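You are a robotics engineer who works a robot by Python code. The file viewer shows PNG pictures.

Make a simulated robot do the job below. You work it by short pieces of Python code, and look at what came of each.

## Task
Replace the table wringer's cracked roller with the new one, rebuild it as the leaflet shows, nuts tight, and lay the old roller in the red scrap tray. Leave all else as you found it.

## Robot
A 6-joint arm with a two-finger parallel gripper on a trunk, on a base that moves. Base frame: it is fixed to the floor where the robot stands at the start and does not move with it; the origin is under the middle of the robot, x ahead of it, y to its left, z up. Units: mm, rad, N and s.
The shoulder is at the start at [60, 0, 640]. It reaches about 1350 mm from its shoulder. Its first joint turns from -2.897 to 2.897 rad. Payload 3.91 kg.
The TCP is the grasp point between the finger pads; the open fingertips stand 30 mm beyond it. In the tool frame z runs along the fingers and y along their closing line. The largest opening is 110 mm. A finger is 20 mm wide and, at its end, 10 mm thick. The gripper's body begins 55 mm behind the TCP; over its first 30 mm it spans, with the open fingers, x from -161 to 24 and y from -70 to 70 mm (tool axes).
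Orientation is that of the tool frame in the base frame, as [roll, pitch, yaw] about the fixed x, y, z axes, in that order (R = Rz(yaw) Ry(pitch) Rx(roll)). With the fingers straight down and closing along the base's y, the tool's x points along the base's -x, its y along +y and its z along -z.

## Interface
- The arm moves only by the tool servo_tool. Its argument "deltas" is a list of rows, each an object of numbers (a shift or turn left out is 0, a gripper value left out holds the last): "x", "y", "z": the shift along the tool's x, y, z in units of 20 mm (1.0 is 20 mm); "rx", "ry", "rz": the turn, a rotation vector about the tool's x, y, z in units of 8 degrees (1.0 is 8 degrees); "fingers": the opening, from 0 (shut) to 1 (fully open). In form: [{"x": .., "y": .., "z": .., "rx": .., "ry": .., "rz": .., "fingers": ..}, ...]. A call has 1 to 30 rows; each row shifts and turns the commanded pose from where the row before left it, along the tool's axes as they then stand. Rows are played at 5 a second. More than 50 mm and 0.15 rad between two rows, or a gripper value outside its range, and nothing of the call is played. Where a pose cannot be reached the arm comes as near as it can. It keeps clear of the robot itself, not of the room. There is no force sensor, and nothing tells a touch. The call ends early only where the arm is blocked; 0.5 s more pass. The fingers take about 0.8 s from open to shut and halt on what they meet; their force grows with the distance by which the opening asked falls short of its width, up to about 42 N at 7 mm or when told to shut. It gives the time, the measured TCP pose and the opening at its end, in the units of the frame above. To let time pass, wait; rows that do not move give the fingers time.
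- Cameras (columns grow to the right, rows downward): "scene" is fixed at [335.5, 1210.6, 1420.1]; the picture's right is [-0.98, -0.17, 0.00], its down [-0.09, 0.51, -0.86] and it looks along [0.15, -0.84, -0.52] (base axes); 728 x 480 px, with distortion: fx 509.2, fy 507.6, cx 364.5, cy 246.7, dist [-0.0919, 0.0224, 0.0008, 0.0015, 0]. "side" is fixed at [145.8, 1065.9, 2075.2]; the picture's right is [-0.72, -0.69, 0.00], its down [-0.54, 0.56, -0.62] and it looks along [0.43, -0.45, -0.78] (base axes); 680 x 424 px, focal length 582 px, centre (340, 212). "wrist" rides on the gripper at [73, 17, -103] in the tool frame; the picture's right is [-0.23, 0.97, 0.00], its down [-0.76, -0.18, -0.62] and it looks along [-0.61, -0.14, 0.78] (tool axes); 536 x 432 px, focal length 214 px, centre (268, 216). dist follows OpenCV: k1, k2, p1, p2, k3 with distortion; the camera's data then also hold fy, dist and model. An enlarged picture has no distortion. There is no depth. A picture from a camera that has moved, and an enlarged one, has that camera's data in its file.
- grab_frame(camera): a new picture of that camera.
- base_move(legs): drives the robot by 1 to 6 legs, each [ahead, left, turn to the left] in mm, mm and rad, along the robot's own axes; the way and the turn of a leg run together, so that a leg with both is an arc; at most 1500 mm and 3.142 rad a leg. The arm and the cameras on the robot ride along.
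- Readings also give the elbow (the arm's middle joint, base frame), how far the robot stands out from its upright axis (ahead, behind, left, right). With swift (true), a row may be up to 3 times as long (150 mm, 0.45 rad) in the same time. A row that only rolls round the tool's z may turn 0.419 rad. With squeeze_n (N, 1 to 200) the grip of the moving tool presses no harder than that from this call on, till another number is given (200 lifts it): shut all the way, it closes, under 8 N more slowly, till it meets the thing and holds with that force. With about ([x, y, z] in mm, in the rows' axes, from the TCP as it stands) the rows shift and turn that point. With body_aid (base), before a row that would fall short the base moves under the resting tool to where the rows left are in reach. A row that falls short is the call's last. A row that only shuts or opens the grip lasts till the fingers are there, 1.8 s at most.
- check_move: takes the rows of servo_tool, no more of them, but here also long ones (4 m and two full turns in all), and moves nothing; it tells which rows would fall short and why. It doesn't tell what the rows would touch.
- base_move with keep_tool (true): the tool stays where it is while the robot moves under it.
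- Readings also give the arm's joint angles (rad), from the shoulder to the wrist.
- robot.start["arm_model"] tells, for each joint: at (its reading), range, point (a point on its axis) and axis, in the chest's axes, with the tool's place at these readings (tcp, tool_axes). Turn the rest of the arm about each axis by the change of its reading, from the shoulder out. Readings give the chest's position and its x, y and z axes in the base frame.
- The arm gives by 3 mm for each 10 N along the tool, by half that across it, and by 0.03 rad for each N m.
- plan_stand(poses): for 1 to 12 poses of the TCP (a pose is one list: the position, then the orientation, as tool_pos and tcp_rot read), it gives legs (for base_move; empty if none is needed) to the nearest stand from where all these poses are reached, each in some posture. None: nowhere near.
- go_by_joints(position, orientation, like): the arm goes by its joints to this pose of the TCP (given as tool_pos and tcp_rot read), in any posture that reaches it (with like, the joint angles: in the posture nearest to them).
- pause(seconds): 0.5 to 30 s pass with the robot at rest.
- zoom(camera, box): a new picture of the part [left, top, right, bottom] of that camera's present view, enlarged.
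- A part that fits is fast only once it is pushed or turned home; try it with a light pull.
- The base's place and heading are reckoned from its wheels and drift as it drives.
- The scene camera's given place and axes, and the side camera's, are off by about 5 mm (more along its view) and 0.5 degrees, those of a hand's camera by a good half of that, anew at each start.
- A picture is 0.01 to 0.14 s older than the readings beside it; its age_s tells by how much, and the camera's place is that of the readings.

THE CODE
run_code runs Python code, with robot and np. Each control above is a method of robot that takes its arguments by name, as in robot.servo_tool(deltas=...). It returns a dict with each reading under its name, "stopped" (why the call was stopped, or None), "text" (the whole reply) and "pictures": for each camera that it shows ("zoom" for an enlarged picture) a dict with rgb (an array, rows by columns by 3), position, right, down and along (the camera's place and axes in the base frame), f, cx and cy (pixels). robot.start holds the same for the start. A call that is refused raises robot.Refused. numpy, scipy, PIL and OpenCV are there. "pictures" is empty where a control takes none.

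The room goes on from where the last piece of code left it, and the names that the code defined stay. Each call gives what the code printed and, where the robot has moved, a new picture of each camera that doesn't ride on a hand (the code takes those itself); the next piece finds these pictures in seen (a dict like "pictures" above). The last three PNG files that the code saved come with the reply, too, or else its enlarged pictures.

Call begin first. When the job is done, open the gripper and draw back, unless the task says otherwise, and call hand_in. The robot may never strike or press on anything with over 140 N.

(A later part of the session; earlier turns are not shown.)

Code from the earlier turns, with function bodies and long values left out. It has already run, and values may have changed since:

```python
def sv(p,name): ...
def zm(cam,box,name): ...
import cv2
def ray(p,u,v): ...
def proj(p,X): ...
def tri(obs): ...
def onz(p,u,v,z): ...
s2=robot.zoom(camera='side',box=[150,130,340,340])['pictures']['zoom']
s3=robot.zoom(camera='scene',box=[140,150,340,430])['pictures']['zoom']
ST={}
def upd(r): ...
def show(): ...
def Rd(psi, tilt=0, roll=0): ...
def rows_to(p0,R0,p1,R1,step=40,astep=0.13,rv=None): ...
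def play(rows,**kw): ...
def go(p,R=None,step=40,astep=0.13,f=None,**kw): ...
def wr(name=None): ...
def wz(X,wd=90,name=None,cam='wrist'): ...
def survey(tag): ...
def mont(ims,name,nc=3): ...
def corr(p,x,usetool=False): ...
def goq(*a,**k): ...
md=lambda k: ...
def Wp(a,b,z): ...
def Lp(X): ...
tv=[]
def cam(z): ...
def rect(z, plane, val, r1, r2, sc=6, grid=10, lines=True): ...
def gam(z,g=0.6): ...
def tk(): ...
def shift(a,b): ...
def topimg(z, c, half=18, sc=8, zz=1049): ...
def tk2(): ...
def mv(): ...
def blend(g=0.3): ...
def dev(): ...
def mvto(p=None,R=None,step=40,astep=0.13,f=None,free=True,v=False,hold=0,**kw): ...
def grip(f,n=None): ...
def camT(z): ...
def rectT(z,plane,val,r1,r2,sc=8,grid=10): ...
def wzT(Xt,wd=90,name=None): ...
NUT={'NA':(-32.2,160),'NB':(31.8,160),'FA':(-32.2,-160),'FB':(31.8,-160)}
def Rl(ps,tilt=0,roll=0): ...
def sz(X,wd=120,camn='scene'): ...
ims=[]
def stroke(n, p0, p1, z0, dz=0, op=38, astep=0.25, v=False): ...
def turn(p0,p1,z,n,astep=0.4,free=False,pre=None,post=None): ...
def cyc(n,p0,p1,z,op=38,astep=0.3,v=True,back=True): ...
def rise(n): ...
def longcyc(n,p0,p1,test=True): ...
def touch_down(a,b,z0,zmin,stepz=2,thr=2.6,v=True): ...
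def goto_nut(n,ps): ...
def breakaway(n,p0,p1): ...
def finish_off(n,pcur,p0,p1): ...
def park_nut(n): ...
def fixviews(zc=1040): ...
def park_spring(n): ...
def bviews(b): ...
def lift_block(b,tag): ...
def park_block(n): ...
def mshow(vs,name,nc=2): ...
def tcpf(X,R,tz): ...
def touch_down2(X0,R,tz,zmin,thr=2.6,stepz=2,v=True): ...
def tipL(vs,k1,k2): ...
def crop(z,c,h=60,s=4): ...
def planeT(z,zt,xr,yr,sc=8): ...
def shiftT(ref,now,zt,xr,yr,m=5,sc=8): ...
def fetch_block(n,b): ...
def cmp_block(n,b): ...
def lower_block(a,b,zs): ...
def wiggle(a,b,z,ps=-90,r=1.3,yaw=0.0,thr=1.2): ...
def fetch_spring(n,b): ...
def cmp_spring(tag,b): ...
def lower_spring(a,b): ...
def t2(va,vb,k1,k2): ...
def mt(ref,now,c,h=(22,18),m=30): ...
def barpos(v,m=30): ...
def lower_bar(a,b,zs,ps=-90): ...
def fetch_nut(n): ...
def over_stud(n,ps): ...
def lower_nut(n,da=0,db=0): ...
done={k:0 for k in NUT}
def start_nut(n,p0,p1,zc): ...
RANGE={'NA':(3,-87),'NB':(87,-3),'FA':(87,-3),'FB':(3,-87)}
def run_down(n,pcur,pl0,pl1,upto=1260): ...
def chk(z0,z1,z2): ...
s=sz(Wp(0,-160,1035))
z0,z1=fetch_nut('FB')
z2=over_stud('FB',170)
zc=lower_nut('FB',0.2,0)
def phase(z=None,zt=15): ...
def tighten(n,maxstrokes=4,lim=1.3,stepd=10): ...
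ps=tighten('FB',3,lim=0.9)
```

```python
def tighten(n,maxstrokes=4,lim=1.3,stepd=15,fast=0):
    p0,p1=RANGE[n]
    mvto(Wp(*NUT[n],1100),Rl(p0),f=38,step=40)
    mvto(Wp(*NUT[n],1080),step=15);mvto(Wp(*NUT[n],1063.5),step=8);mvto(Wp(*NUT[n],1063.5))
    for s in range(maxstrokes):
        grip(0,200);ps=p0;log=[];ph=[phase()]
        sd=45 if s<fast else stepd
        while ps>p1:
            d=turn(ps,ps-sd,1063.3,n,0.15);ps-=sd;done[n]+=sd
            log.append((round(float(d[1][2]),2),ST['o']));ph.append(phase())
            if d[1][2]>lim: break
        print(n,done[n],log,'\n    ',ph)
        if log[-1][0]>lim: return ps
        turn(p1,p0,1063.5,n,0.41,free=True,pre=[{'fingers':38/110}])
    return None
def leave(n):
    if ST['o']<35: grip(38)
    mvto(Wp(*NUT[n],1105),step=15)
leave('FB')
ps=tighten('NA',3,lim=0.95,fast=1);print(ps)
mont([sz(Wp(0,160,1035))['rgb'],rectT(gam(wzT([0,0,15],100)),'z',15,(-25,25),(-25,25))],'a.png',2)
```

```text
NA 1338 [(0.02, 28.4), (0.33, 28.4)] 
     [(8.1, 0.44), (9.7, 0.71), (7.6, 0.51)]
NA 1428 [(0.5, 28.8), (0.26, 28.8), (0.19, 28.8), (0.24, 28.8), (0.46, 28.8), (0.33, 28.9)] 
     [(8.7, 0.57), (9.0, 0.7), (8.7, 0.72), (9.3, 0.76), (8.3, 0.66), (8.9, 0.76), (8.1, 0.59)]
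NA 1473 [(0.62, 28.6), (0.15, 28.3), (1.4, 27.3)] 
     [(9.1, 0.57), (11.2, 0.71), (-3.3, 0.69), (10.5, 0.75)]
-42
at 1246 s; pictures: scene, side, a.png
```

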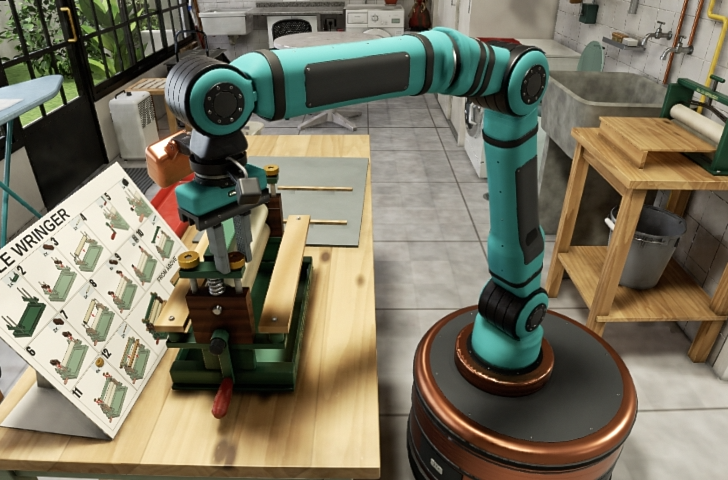

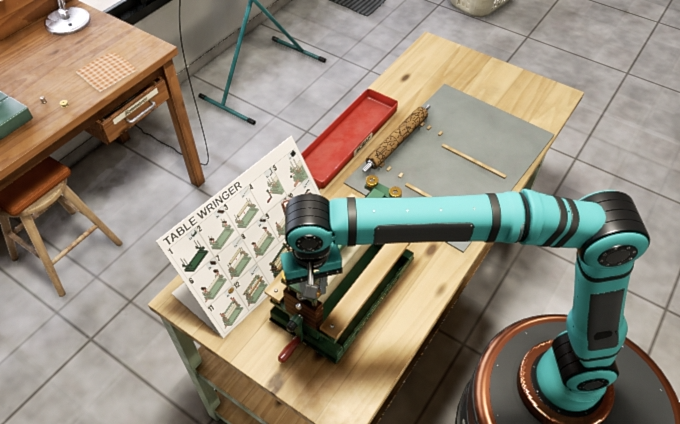

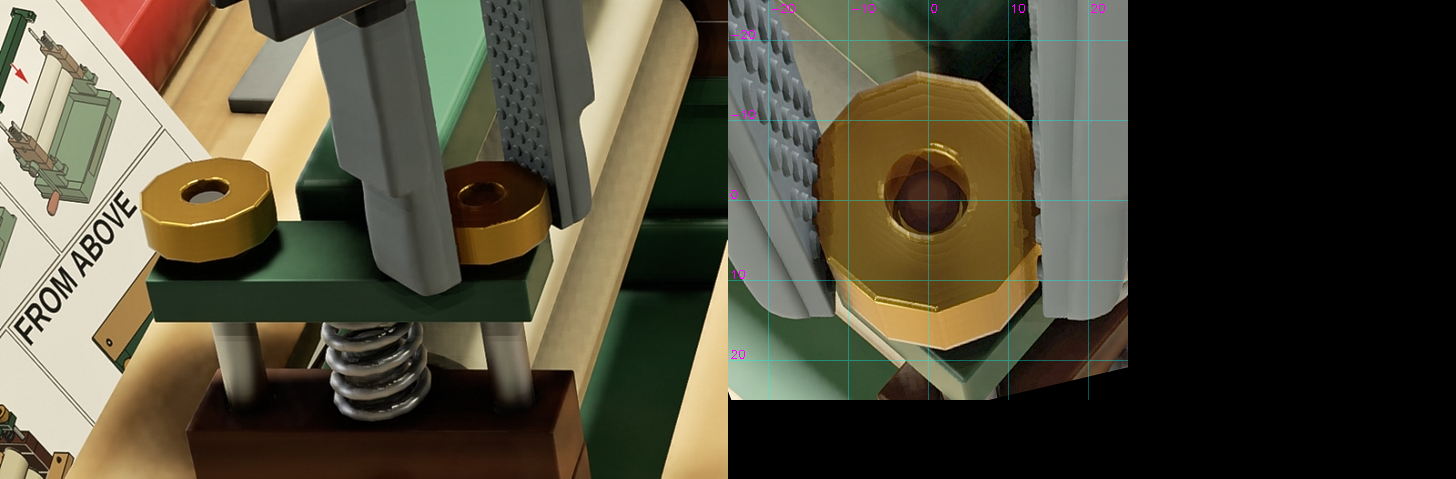

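```python
def relax(n,ps):
    d=dev()[1][2]
    if d>0.5: turn(ps,ps+d-0.3,1063.3,n,0.1)
    leave(n)
relax('NA',ps)
ps=tighten('FA',4,lim=0.95,fast=1);print(ps)
if ps is not None: relax('FA',ps)
else: leave('FA')
ps=tighten('NB',4,lim=0.95,fast=1);print(ps)
if ps is not None: relax('NB',ps)
else: leave('NB')
mont([sz(Wp(0,-160,1035))['rgb'],sz(Wp(0,160,1035))['rgb']],'a.png',2)
```

```text
FA 1338 [(0.54, 26.7), (0.11, 26.7)] 
     [(-5.5, 0.54), (-8.1, 0.6), (-6.1, 0.54)]
FA 1428 [(0.05, 26.8), (0.27, 26.8), (0.26, 26.8), (0.24, 26.8), (0.29, 26.8), (0.11, 26.8)] 
     [(-5.4, 0.53), (-6.6, 0.57), (-5.1, 0.35), (-8.4, 0.57), (-5.3, 0.46), (-7.4, 0.67), (-6.2, 0.55)]
FA 1518 [(0.34, 26.7), (-0.02, 26.7), (0.03, 26.7), (0.24, 26.7), (0.23, 26.6), (0.22, 26.6)] 
     [(-5.9, 0.52), (-7.0, 0.57), (-5.5, 0.31), (-8.6, 0.6), (-5.7, 0.45), (-7.7, 0.69), (-6.6, 0.53)]
FA 1608 [(0.57, 26.4), (0.32, 26.4), (0.6, 26.4), (0.76, 26.4), (0.75, 26.4), (0.85, 26.4)] 
     [(-5.4, 0.51), (-6.7, 0.58), (-5.3, 0.35), (-8.6, 0.57), (-5.3, 0.47), (-7.2, 0.65), (-5.8, 0.57)]
None
NB 1338 [(0.2, 26.8), (-0.24, 26.8)] 
     [(-7.2, 0.38), (-9.3, 0.39), (-1.2, 0.27)]
NB 1428 [(-0.12, 27.0), (0.27, 27.0), (0.26, 27.0), (0.36, 27.0), (0.46, 27.0), (0.28, 27.0)] 
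     [(-6.2, 0.31), (-8.8, 0.44), (-6.9, 0.44), (-9.0, 0.31), (-3.4, 0.22), (-8.9, 0.53), (-0.7, 0.37)]
NB 1518 [(0.57, 26.8), (0.55, 26.8), (0.71, 26.8), (0.47, 26.9), (0.63, 26.9), (1.08, 27.5)] 
     [(-6.5, 0.49), (-7.5, 0.51), (-7.2, 0.64), (-8.1, 0.45), (-4.8, 0.28), (-8.2, 0.51), (-0.4, 0.52)]
-3
at 1314 s; pictures: scene, side, a.png
```

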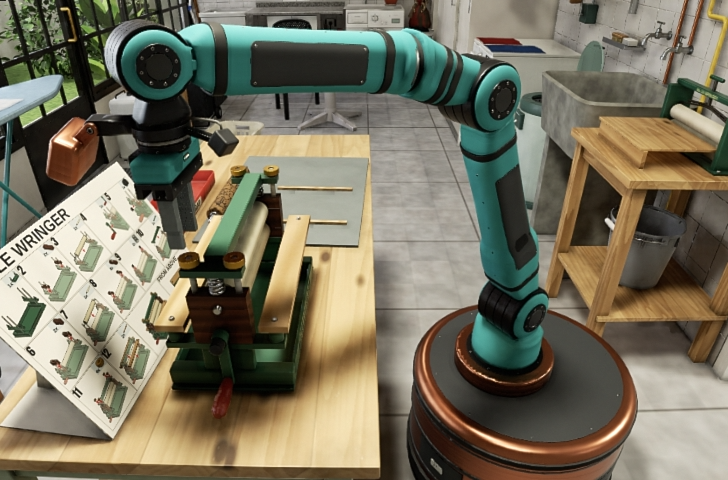

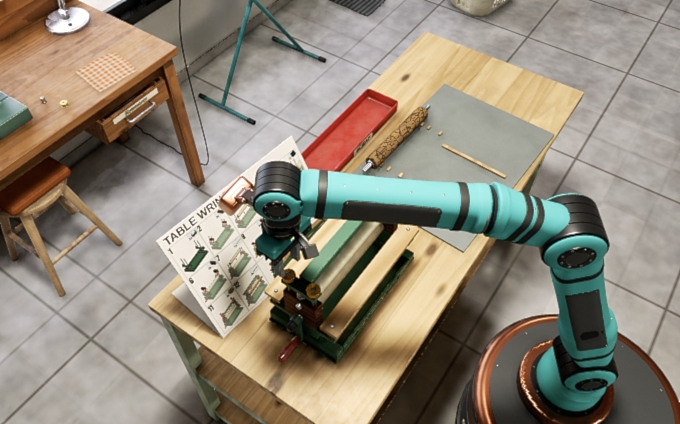

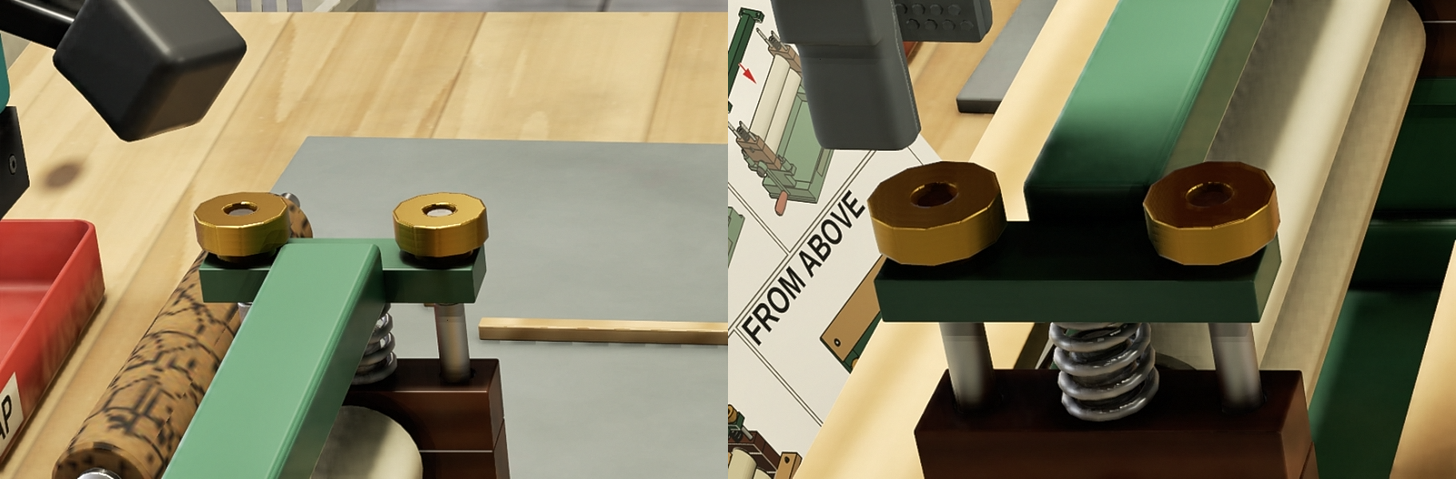

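```python
for n in ('FB','FA'):
    ps=tighten(n,2,lim=1.25,stepd=5);print(ps)
    if ps is not None: relax(n,ps)
    else: leave(n)
mont([sz(Wp(0,-160,1035))['rgb'],sz(Wp(0,160,1035))['rgb']],'a.png',2)
```

```text
FB 1553 [(0.25, 26.8), (0.44, 26.8), (0.5, 26.8), (0.52, 26.8), (0.42, 26.8), (0.83, 26.8), (1.42, 27.5)] 
     [(-6.0, 0.53), (-4.7, 0.36), (-4.2, 0.14), (-10.9, 0.23), (-7.1, 0.52), (-6.5, 0.6), (-5.9, 0.62), (-1.5, 0.61)]
-32
FA 1613 [(1.68, 27.2)] 
     [(-3.7, 0.51), (-3.3, 0.45)]
82
at 1336 s; pictures: scene, side, a.png
```

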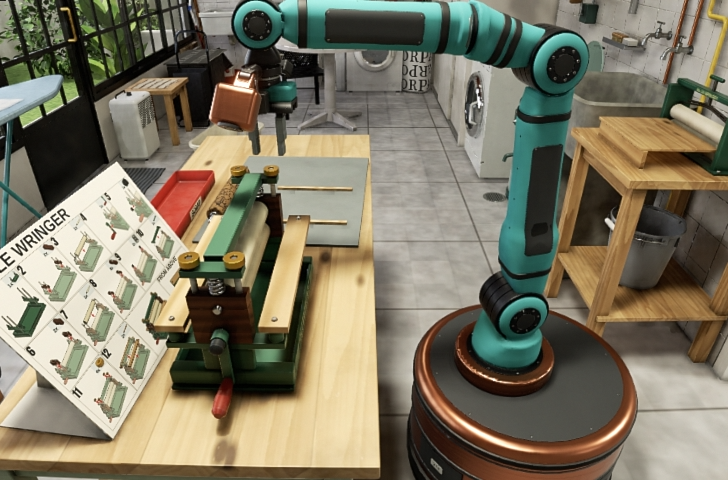

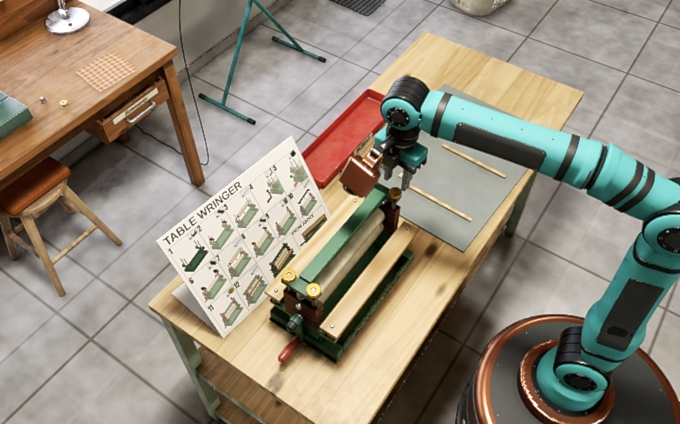

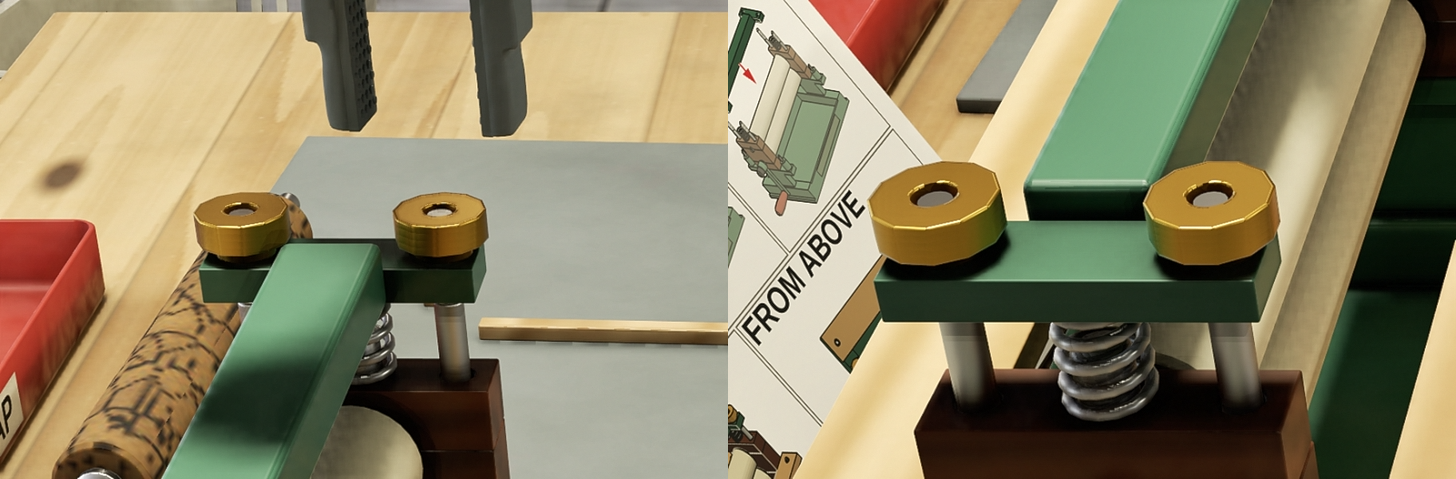

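```python
RANGE['NA']=(5,-85);RANGE['NB']=(63,3)
mvto(Wp(-32,-160,1115))
for n in ('NA','NB'):
    ps=tighten(n,2,lim=1.25,stepd=5);print(ps)
    if ps is not None: relax(n,ps)
    else: leave(n)
mont([sz(Wp(0,160,1035))['rgb'],ims[0]],'a.png',2)
```

```text
NA 1563 [(1.06, 27.8), (0.96, 28.3), (0.51, 28.5), (0.46, 29.0), (0.08, 28.9), (0.21, 28.7), (-0.0, 27.9), (-0.1, 26.8), (0.71, 26.8), (1.13, 27.7), (0.8, 28.2), (0.93, 28.7), (0.2, 29.1), (0.56, 29.1), (0.12, 28.4), (-0.04, 27.8), (-0.2, 26.6), (0.91, 26.6)] 
     [(-5.4, 0.62), (-1.2, 0.64), (3.8, 0.68), (9.2, 0.7), (14.1, 0.69), (-10.4, 0.67), (-5.5, 0.69), (-0.3, 0.69), (6.9, 0.73), (8.9, 0.75), (13.5, 0.77), (-11.1, 0.75), (-6.5, 0.76), (-0.4, 0.76), (4.2, 0.74), (9.6, 0.75), (14.9, 0.78), (-8.4, 0.73), (-6.4, 0.72)]
NA 1653 [(1.12, 27.5), (0.85, 28.4), (0.86, 28.7), (0.46, 28.7), (0.14, 28.7), (0.32, 28.7), (0.22, 27.9), (-0.16, 27.0), (0.88, 27.0), (1.13, 27.5), (0.97, 28.1), (0.42, 28.5), (0.54, 29.2), (0.22, 29.1), (0.06, 28.5), (-0.1, 27.8), (-0.2, 26.9), (0.79, 26.9)] 
     [(-5.2, 0.63), (-1.2, 0.65), (3.9, 0.69), (8.9, 0.69), (14.2, 0.69), (-10.3, 0.7), (-5.5, 0.7), (-0.3, 0.67), (7.8, 0.72), (8.8, 0.75), (13.5, 0.75), (-11.4, 0.75), (-5.9, 0.76), (-0.8, 0.75), (4.7, 0.74), (9.6, 0.76), (14.9, 0.78), (-7.4, 0.7), (-6.3, 0.72)]
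None
NB 1578 [(-0.16, 28.1), (-0.66, 27.3), (0.39, 26.8), (1.03, 27.0), (0.82, 28.0), (0.55, 28.6), (0.56, 29.1), (0.41, 29.1), (-0.1, 28.6), (-0.25, 28.1), (-0.52, 27.6), (0.24, 26.6)] 
     [(-7.4, 0.67), (-2.4, 0.63), (3.0, 0.63), (6.8, 0.51), (10.3, 0.46), (-14.1, 0.41), (-8.6, 0.36), (-3.8, 0.37), (2.7, 0.4), (8.3, 0.44), (13.8, 0.48), (-11.0, 0.51), (-5.9, 0.51)]
NB 1598 [(-0.05, 28.2), (-0.55, 27.5), (0.44, 27.0), (1.26, 27.0)] 
     [(-7.3, 0.67), (-2.2, 0.63), (3.1, 0.63), (6.9, 0.55), (10.8, 0.47)]
43
at 1393 s; pictures: scene, side, a.png
```

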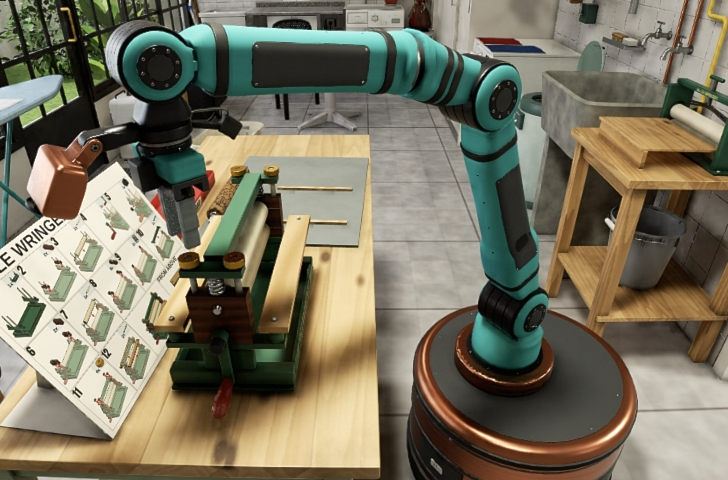

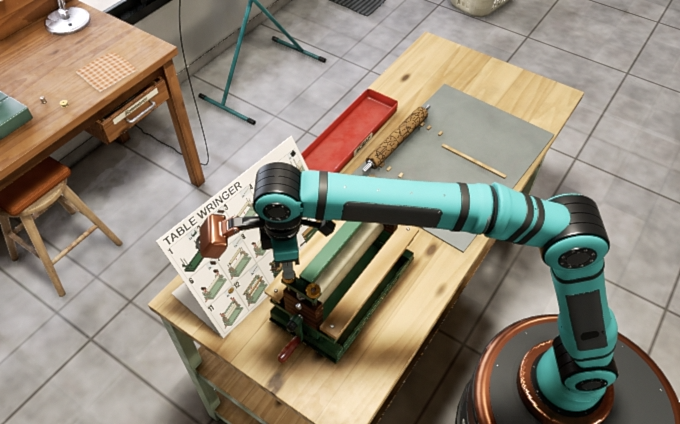

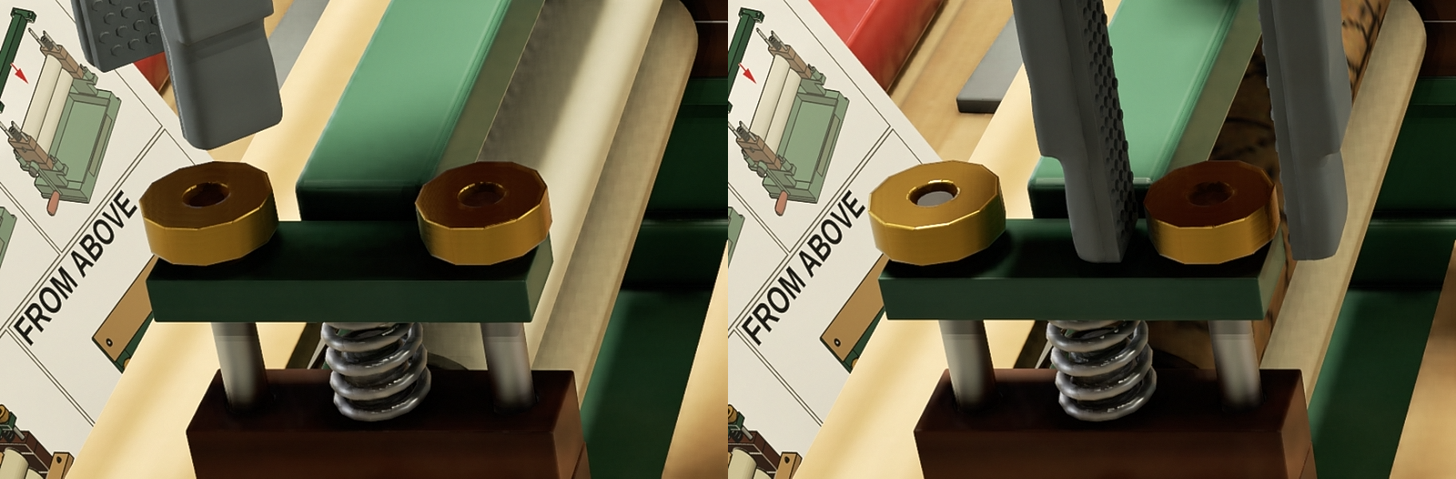

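```python
mvto(Wp(32,160,1120))
mvto(Wp(40,-200,1125),Rl(-90),f=110,step=45)
tvw=[]
mvto(Wp(270,-400,1060),step=40);mvto(Wp(280,-400,1000),step=30,v=True);tvw.append(wz(Wp(290,-290,830),330))
mvto(Wp(280,-700,960),step=40,v=True);tvw.append(wz(Wp(290,-620,830),330))
mvto(Wp(145,-720,940),step=40,v=True);tvw.append(wz(Wp(155,-660,830),260))
mvto(Wp(155,-430,940),step=40,v=True);tvw.append(wz(Wp(165,-370,830),260))
mont([rect(tvw[0],'z',838,(215,385),(-330,-210),sc=4),rect(tvw[1],'z',838,(215,385),(-690,-570),sc=4),rect(tvw[3],'z',831,(90,240),(-430,-325),sc=4.5),rect(tvw[2],'z',831,(80,230),(-715,-610),sc=4.5)],'a.png',2)
```

```text
L [ 279.35 -400.34 1000.3 ] dev [-0.65 -0.34  0.3 ] [ 0.17  0.02 -0.06] open 110.0
L [ 281.24 -702.35  961.3 ] dev [ 1.24 -2.35  1.3 ] [0.06 0.01 0.07] open 110.0
L [ 146.7  -720.41  940.8 ] dev [ 1.7  -0.41  0.8 ] [-0.07  0.01  0.05] open 110.0
L [ 153.   -429.15  937.9 ] dev [-2.    0.85 -2.1 ] [-0.45  0.01  0.04] open 110.0
at 1407 s; pictures: scene, side, a.png
```

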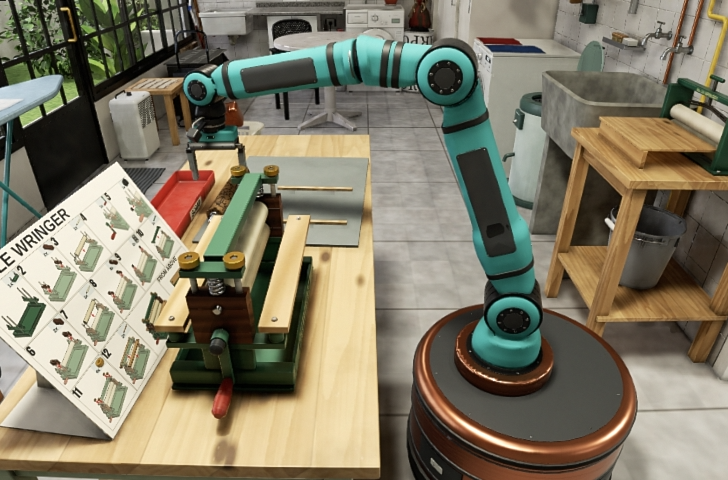

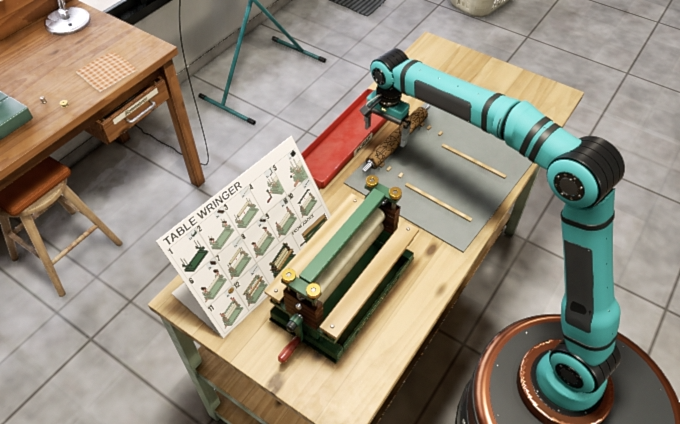

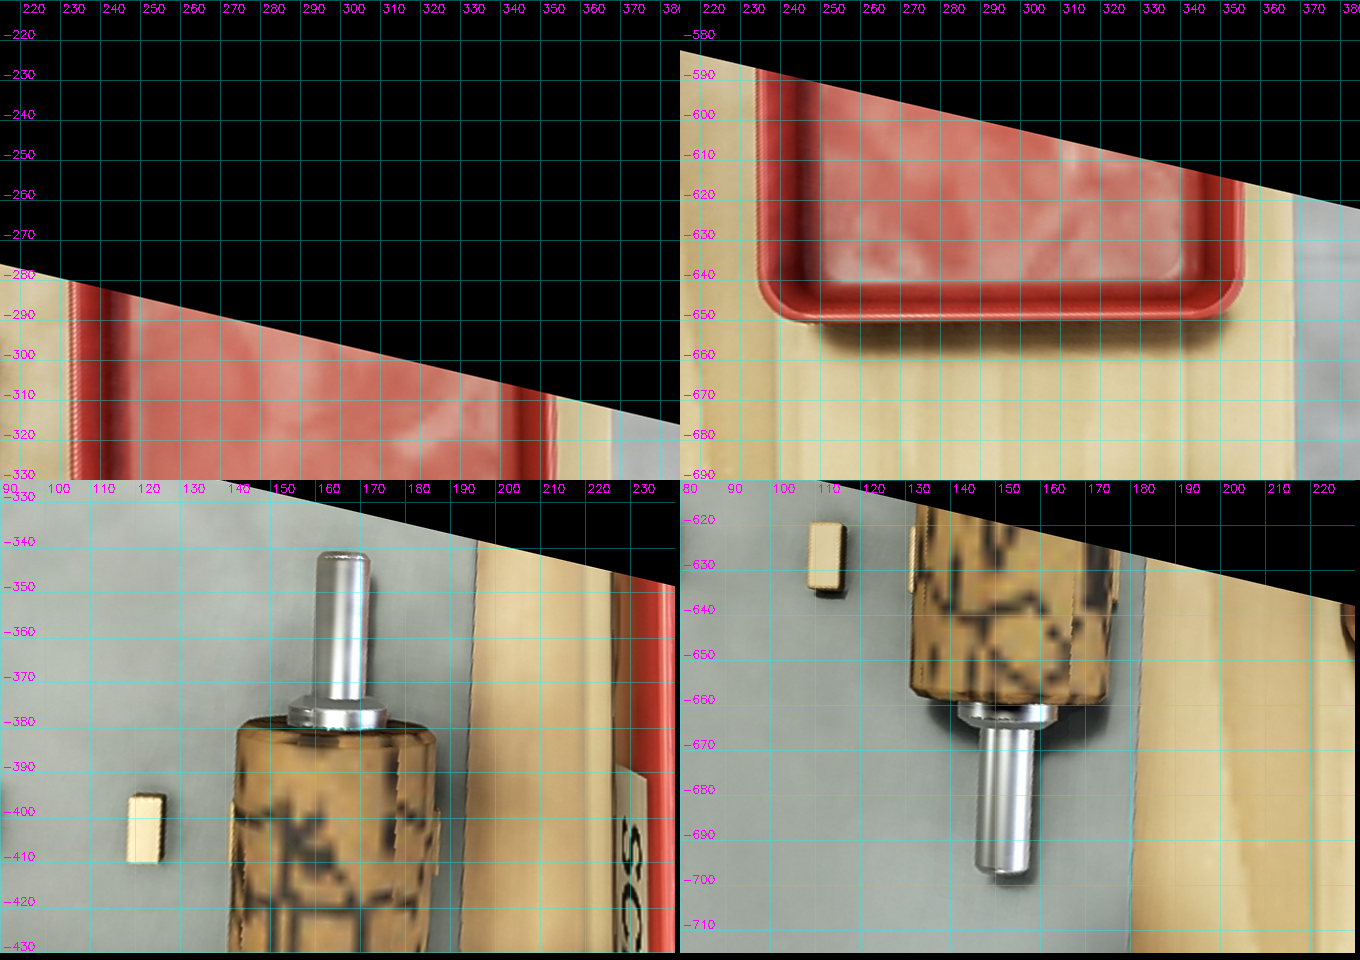

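```python
RO=Rl(-92.4,-15);OP=(158.8,-519.3)
mvto(tcpf(Wp(*OP,920),RO,13),RO,f=60,step=30)
mvto(tcpf(Wp(*OP,870),RO,13),step=20);mvto(tcpf(Wp(*OP,831.5),RO,13),step=10);mvto(tcpf(Wp(*OP,831.5),RO,13),v=True)
print(grip(0,200),dev())
mvto(tcpf(Wp(*OP,848),RO,13),step=5,free=False,v=True)
mvto(tcpf(Wp(*OP,910),RO,13),step=15)
RT=Rl(-89.7,-15);TP=(294,-440)
mvto(tcpf(Wp(*TP,910),RT,13),RT,step=20,v=True)
mvto(tcpf(Wp(*TP,870),RT,13),step=12,v=True)
mont([wr()['rgb'],sz(Wp(294,-440,840),200,'side')['rgb']],'a.png',2)
```

```text
L [ 159.53 -516.12  843.8 ] dev [ 0.59 -0.18 -0.26] [-0.01 -0.03 -0.05] open 60.2
43.1 (array([0.15, 0.12, 0.12]), array([ 0.1 , -0.03, -0.03]))
L [ 158.56 -516.47  859.9 ] dev [-0.38 -0.53 -0.66] [ 0.1  -0.2  -0.05] open 43.1
L [ 293.31 -436.04  923.7 ] dev [-0.67  0.59  1.14] [0.1  0.09 0.03] open 43.1
L [ 293.39 -434.94  881.8 ] dev [-0.6   1.7  -0.76] [0.07 0.06 0.02] open 43.1
at 1418 s; pictures: scene, side, a.png
```

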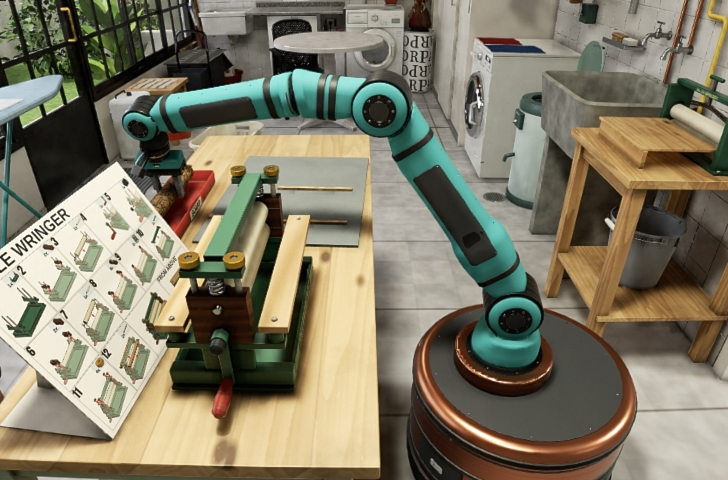

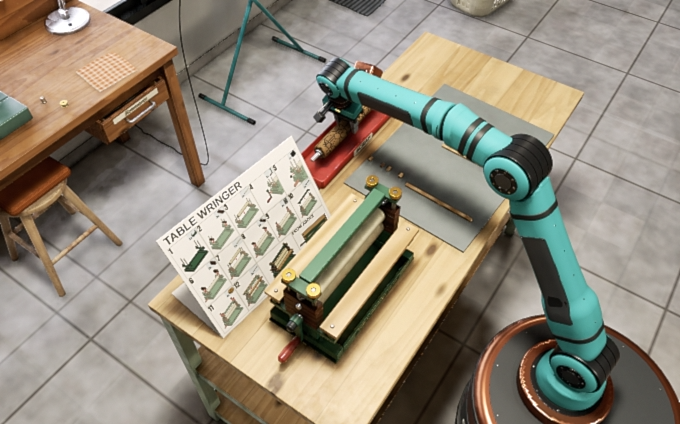

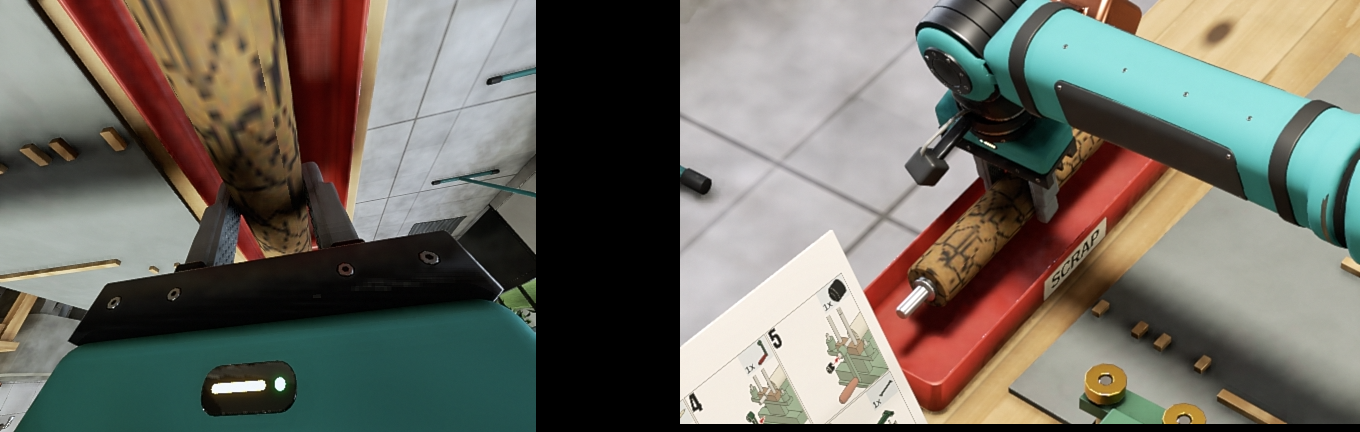

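```python
mvto(tcpf(Wp(*TP,850),RT,13),step=8,v=True)
mvto(tcpf(Wp(*TP,838),RT,13),step=5,v=True)
zc=touch_down2(Wp(*TP,837),RT,13,815);print(zc);assert zc
mvto(tcpf(Wp(*TP,zc-0.5),RT,13),free=False);grip(50);grip(58)
mvto(tcpf(Wp(*TP,900),RT,13),step=12,v=True)
mvto(Wp(270,-440,1020),Rl(-90),step=25,f=110,v=True)
a=wz(Wp(294,-350,830),400)
mont([a['rgb'],sz(Wp(294,-440,840),200,'side')['rgb']],'a.png',2)
```

```text
L [ 294.53 -436.64  863.  ] dev [ 0.54 -0.01  0.44] [0.05 0.04 0.01] open 43.1
L [ 294.03 -436.56  850.9 ] dev [0.05 0.07 0.34] [0.04 0.03 0.01] open 43.1
z 835.0 dev [ 2.22  0.33 -0.36] [0.1  0.09 0.03]
z 833.0 dev [ 0.   -0.83  0.74] [0.1  0.09 0.03]
z 831.0 dev [1.15 1.21 0.24] [0.1  0.09 0.03]
z 829.0 dev [ 1.31 -1.55 -0.56] [0.1  0.09 0.03]
z 827.0 dev [ 1.11 -1.52  2.44] [0.1  0.09 0.03]
z 825.0 dev [ 1.06 -1.21  4.44] [0.22 0.09 0.03]
829.4429642582421
L [ 294.94 -436.61  913.3 ] dev [0.95 0.02 0.74] [-0.3  -0.15  0.15] open 58.2
L [ 269.98 -441.17 1019.7 ] dev [-0.02 -1.17 -0.3 ] [-0.17 -0.03 -0.05] open 109.8
at 1429 s; pictures: scene, side, a.png
```

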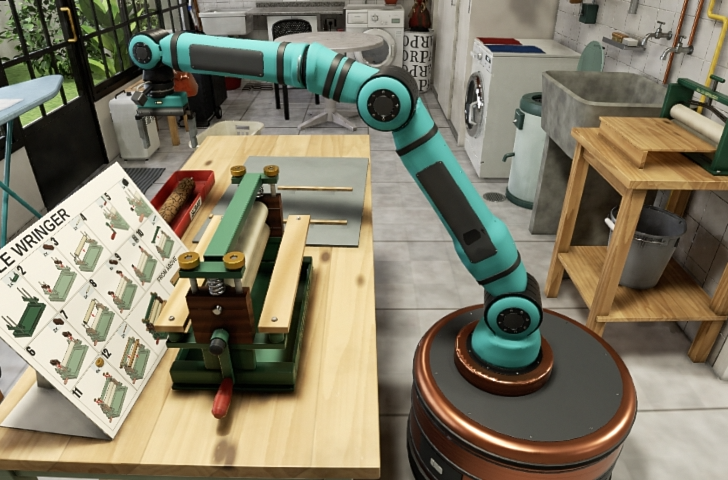

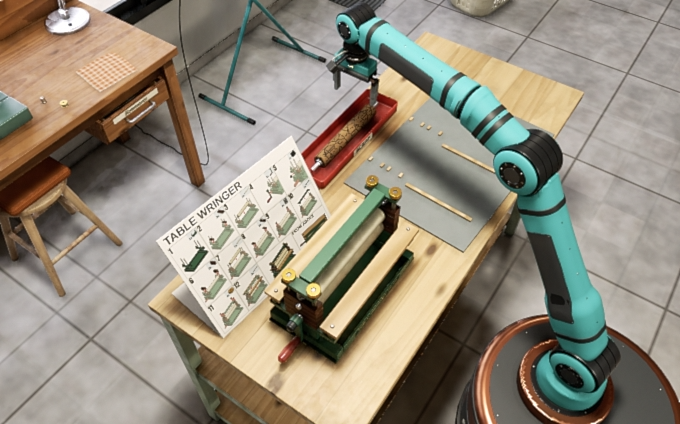

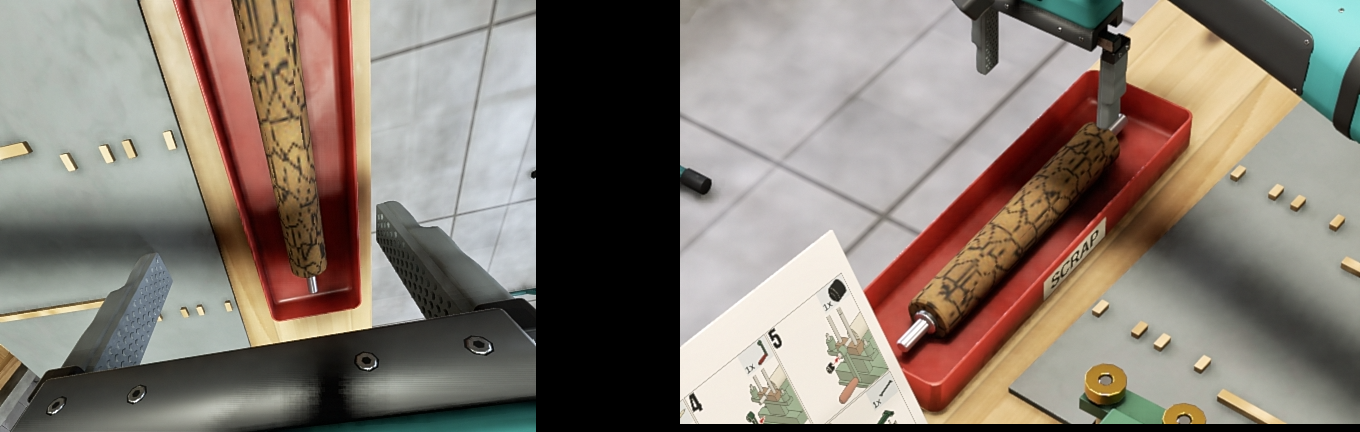

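```python
mvto(Wp(100,-400,1130),step=40)
mvto(Wp(0,-300,1140),Rl(0),step=40)
mvto(Wp(0,-280,1130),Rl(90),step=40)
mvto(Wp(0,-260,1075),Rl(90,-35),step=30)
mvto(Wp(-20,-250,1040),Rl(90,-55),step=30);f1=wz(Wp(0,-160,1020),150)
mvto(Wp(-60,-240,1135),Rl(45,-30),step=30)
mvto(Wp(-125,-160,1060),Rl(0,-45),step=30);f2=wz(Wp(0,-160,1020),150)
mvto(Wp(-125,160,1060),Rl(0,-45),step=40);f3=wz(Wp(0,160,1020),150)
mvto(Wp(-200,100,1150),Rl(0,-20),step=40)
mvto(np.array([400,330,1200.]),Rd(0),step=40,v=True)
upd(robot.pause(seconds=2))
mont([f1['rgb'][::-1,::-1],f2['rgb'][::-1,::-1],f3['rgb'][::-1,::-1],tv[1][3]['rgb'][::-1,::-1],tv[2][3]['rgb'][::-1,::-1],tv[3][3]['rgb'][::-1,::-1]],'a.png',3)
e1=robot.zoom(camera='scene',box=[140,150,340,430])['pictures']['zoom'];e2=robot.zoom(camera='side',box=[150,130,340,340])['pictures']['zoom']
mont([e1['rgb'],s3['rgb'],e2['rgb'],s2['rgb']],'b.png',2)
```

```text
L [-289.24 -132.47 1202.2 ] dev [ 1.96 -0.42  2.2 ] [0.05 0.11 0.21] open 109.8
at 1452 s; pictures: scene, side, a.png, b.png
```

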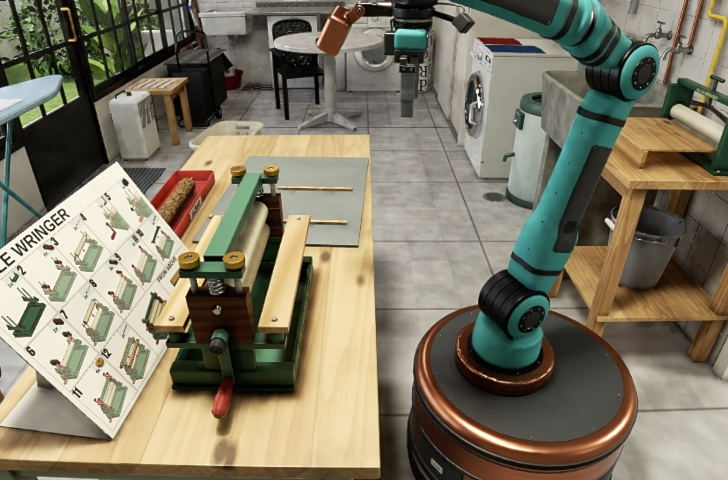

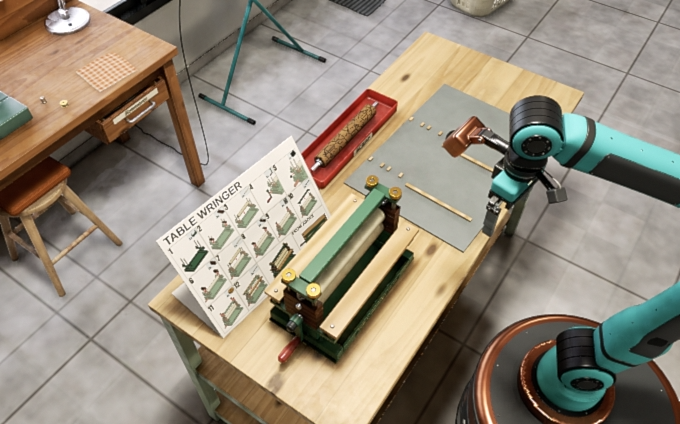

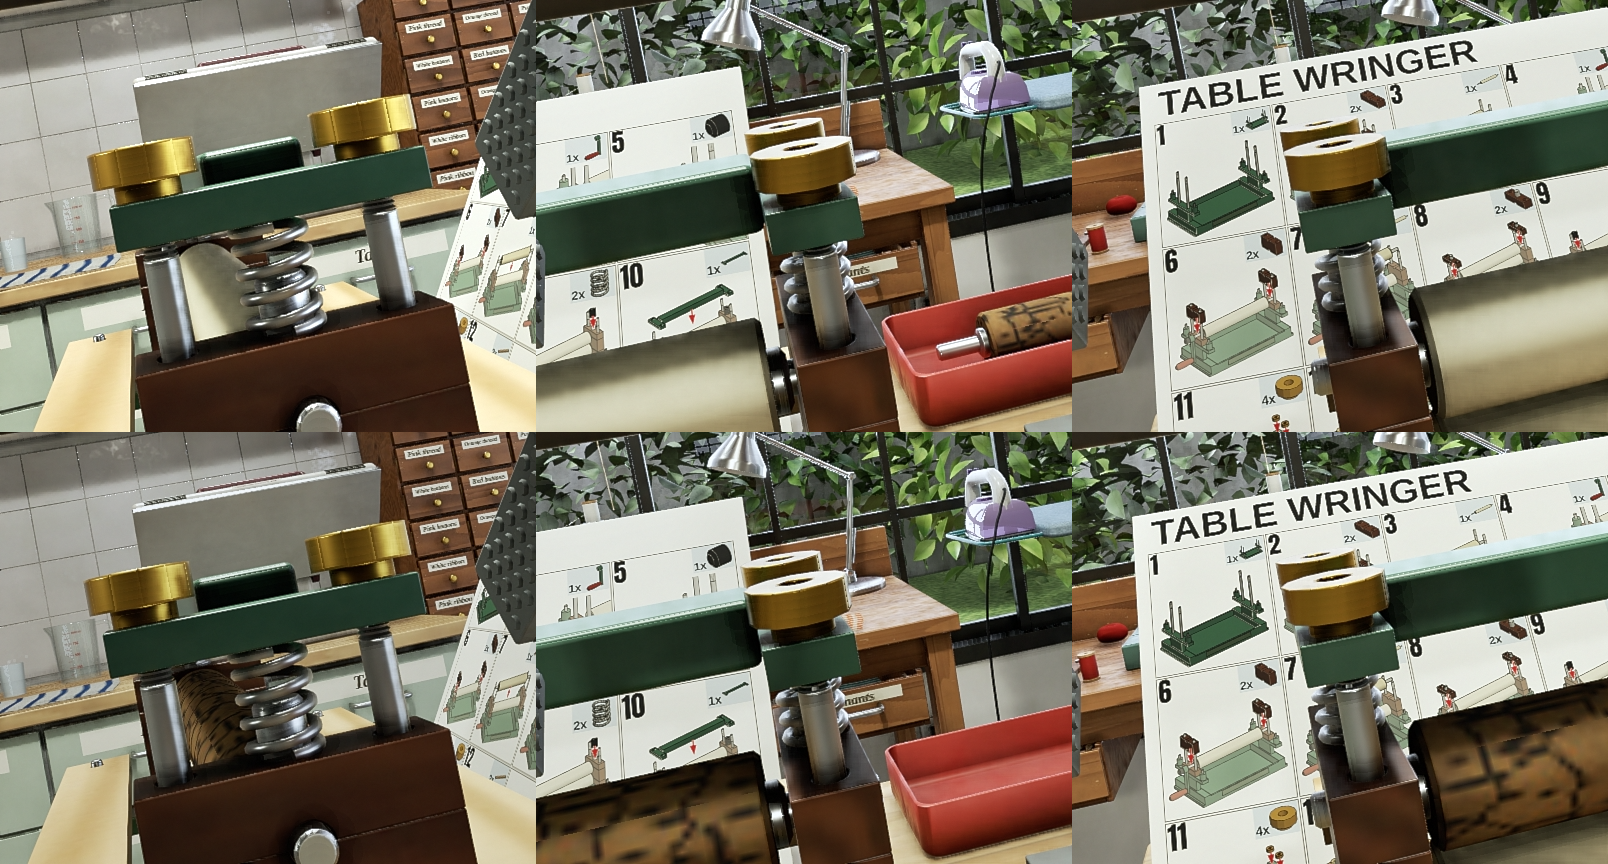

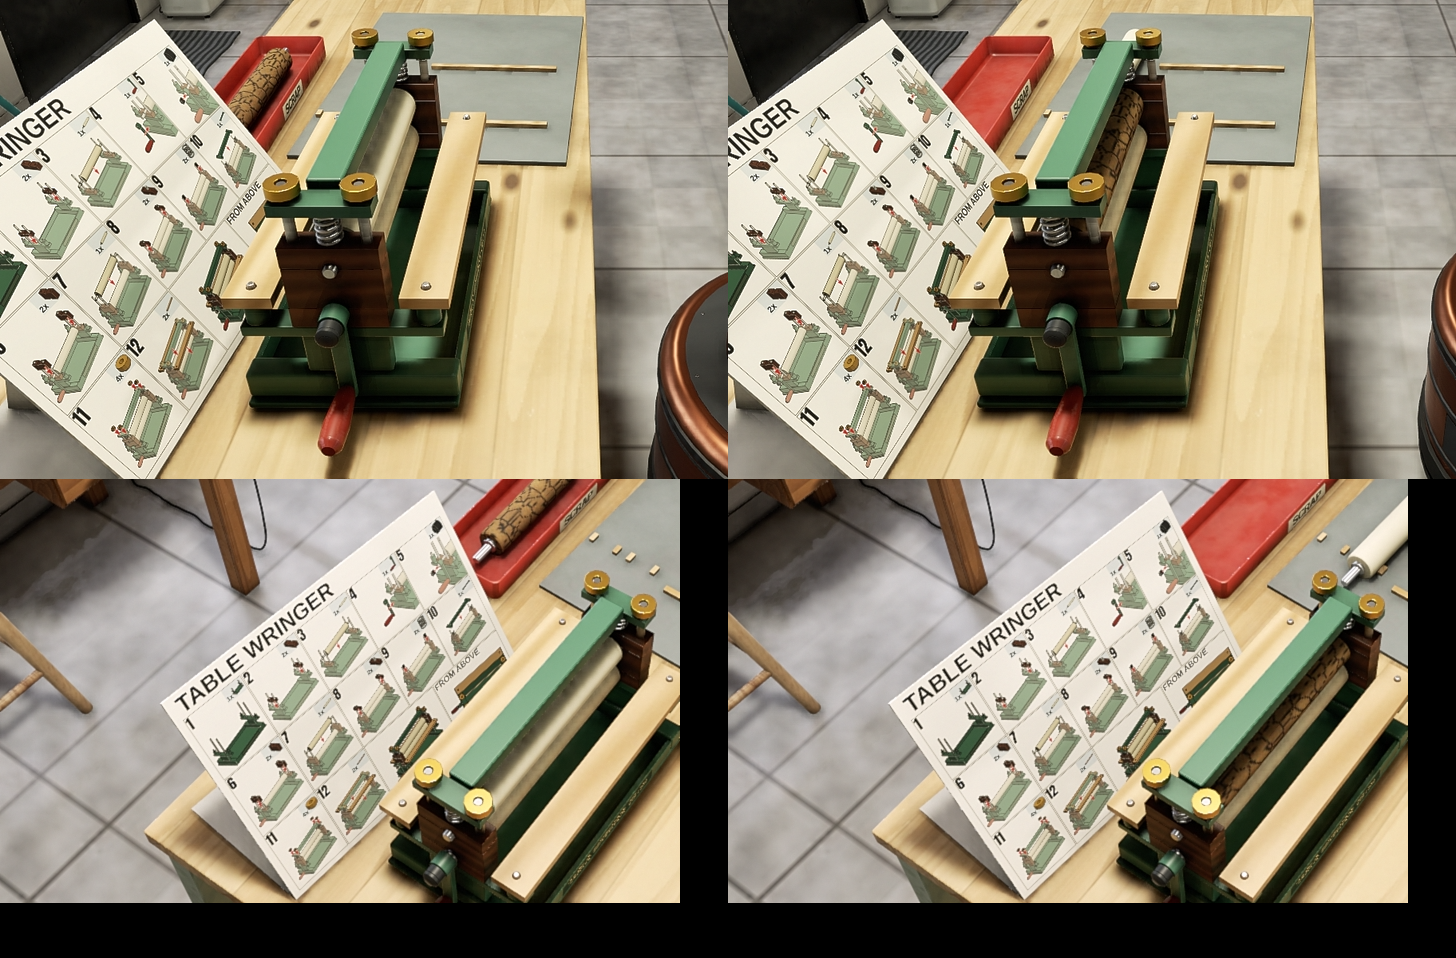

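Request:
hand_in()

```text
Handed in.
```

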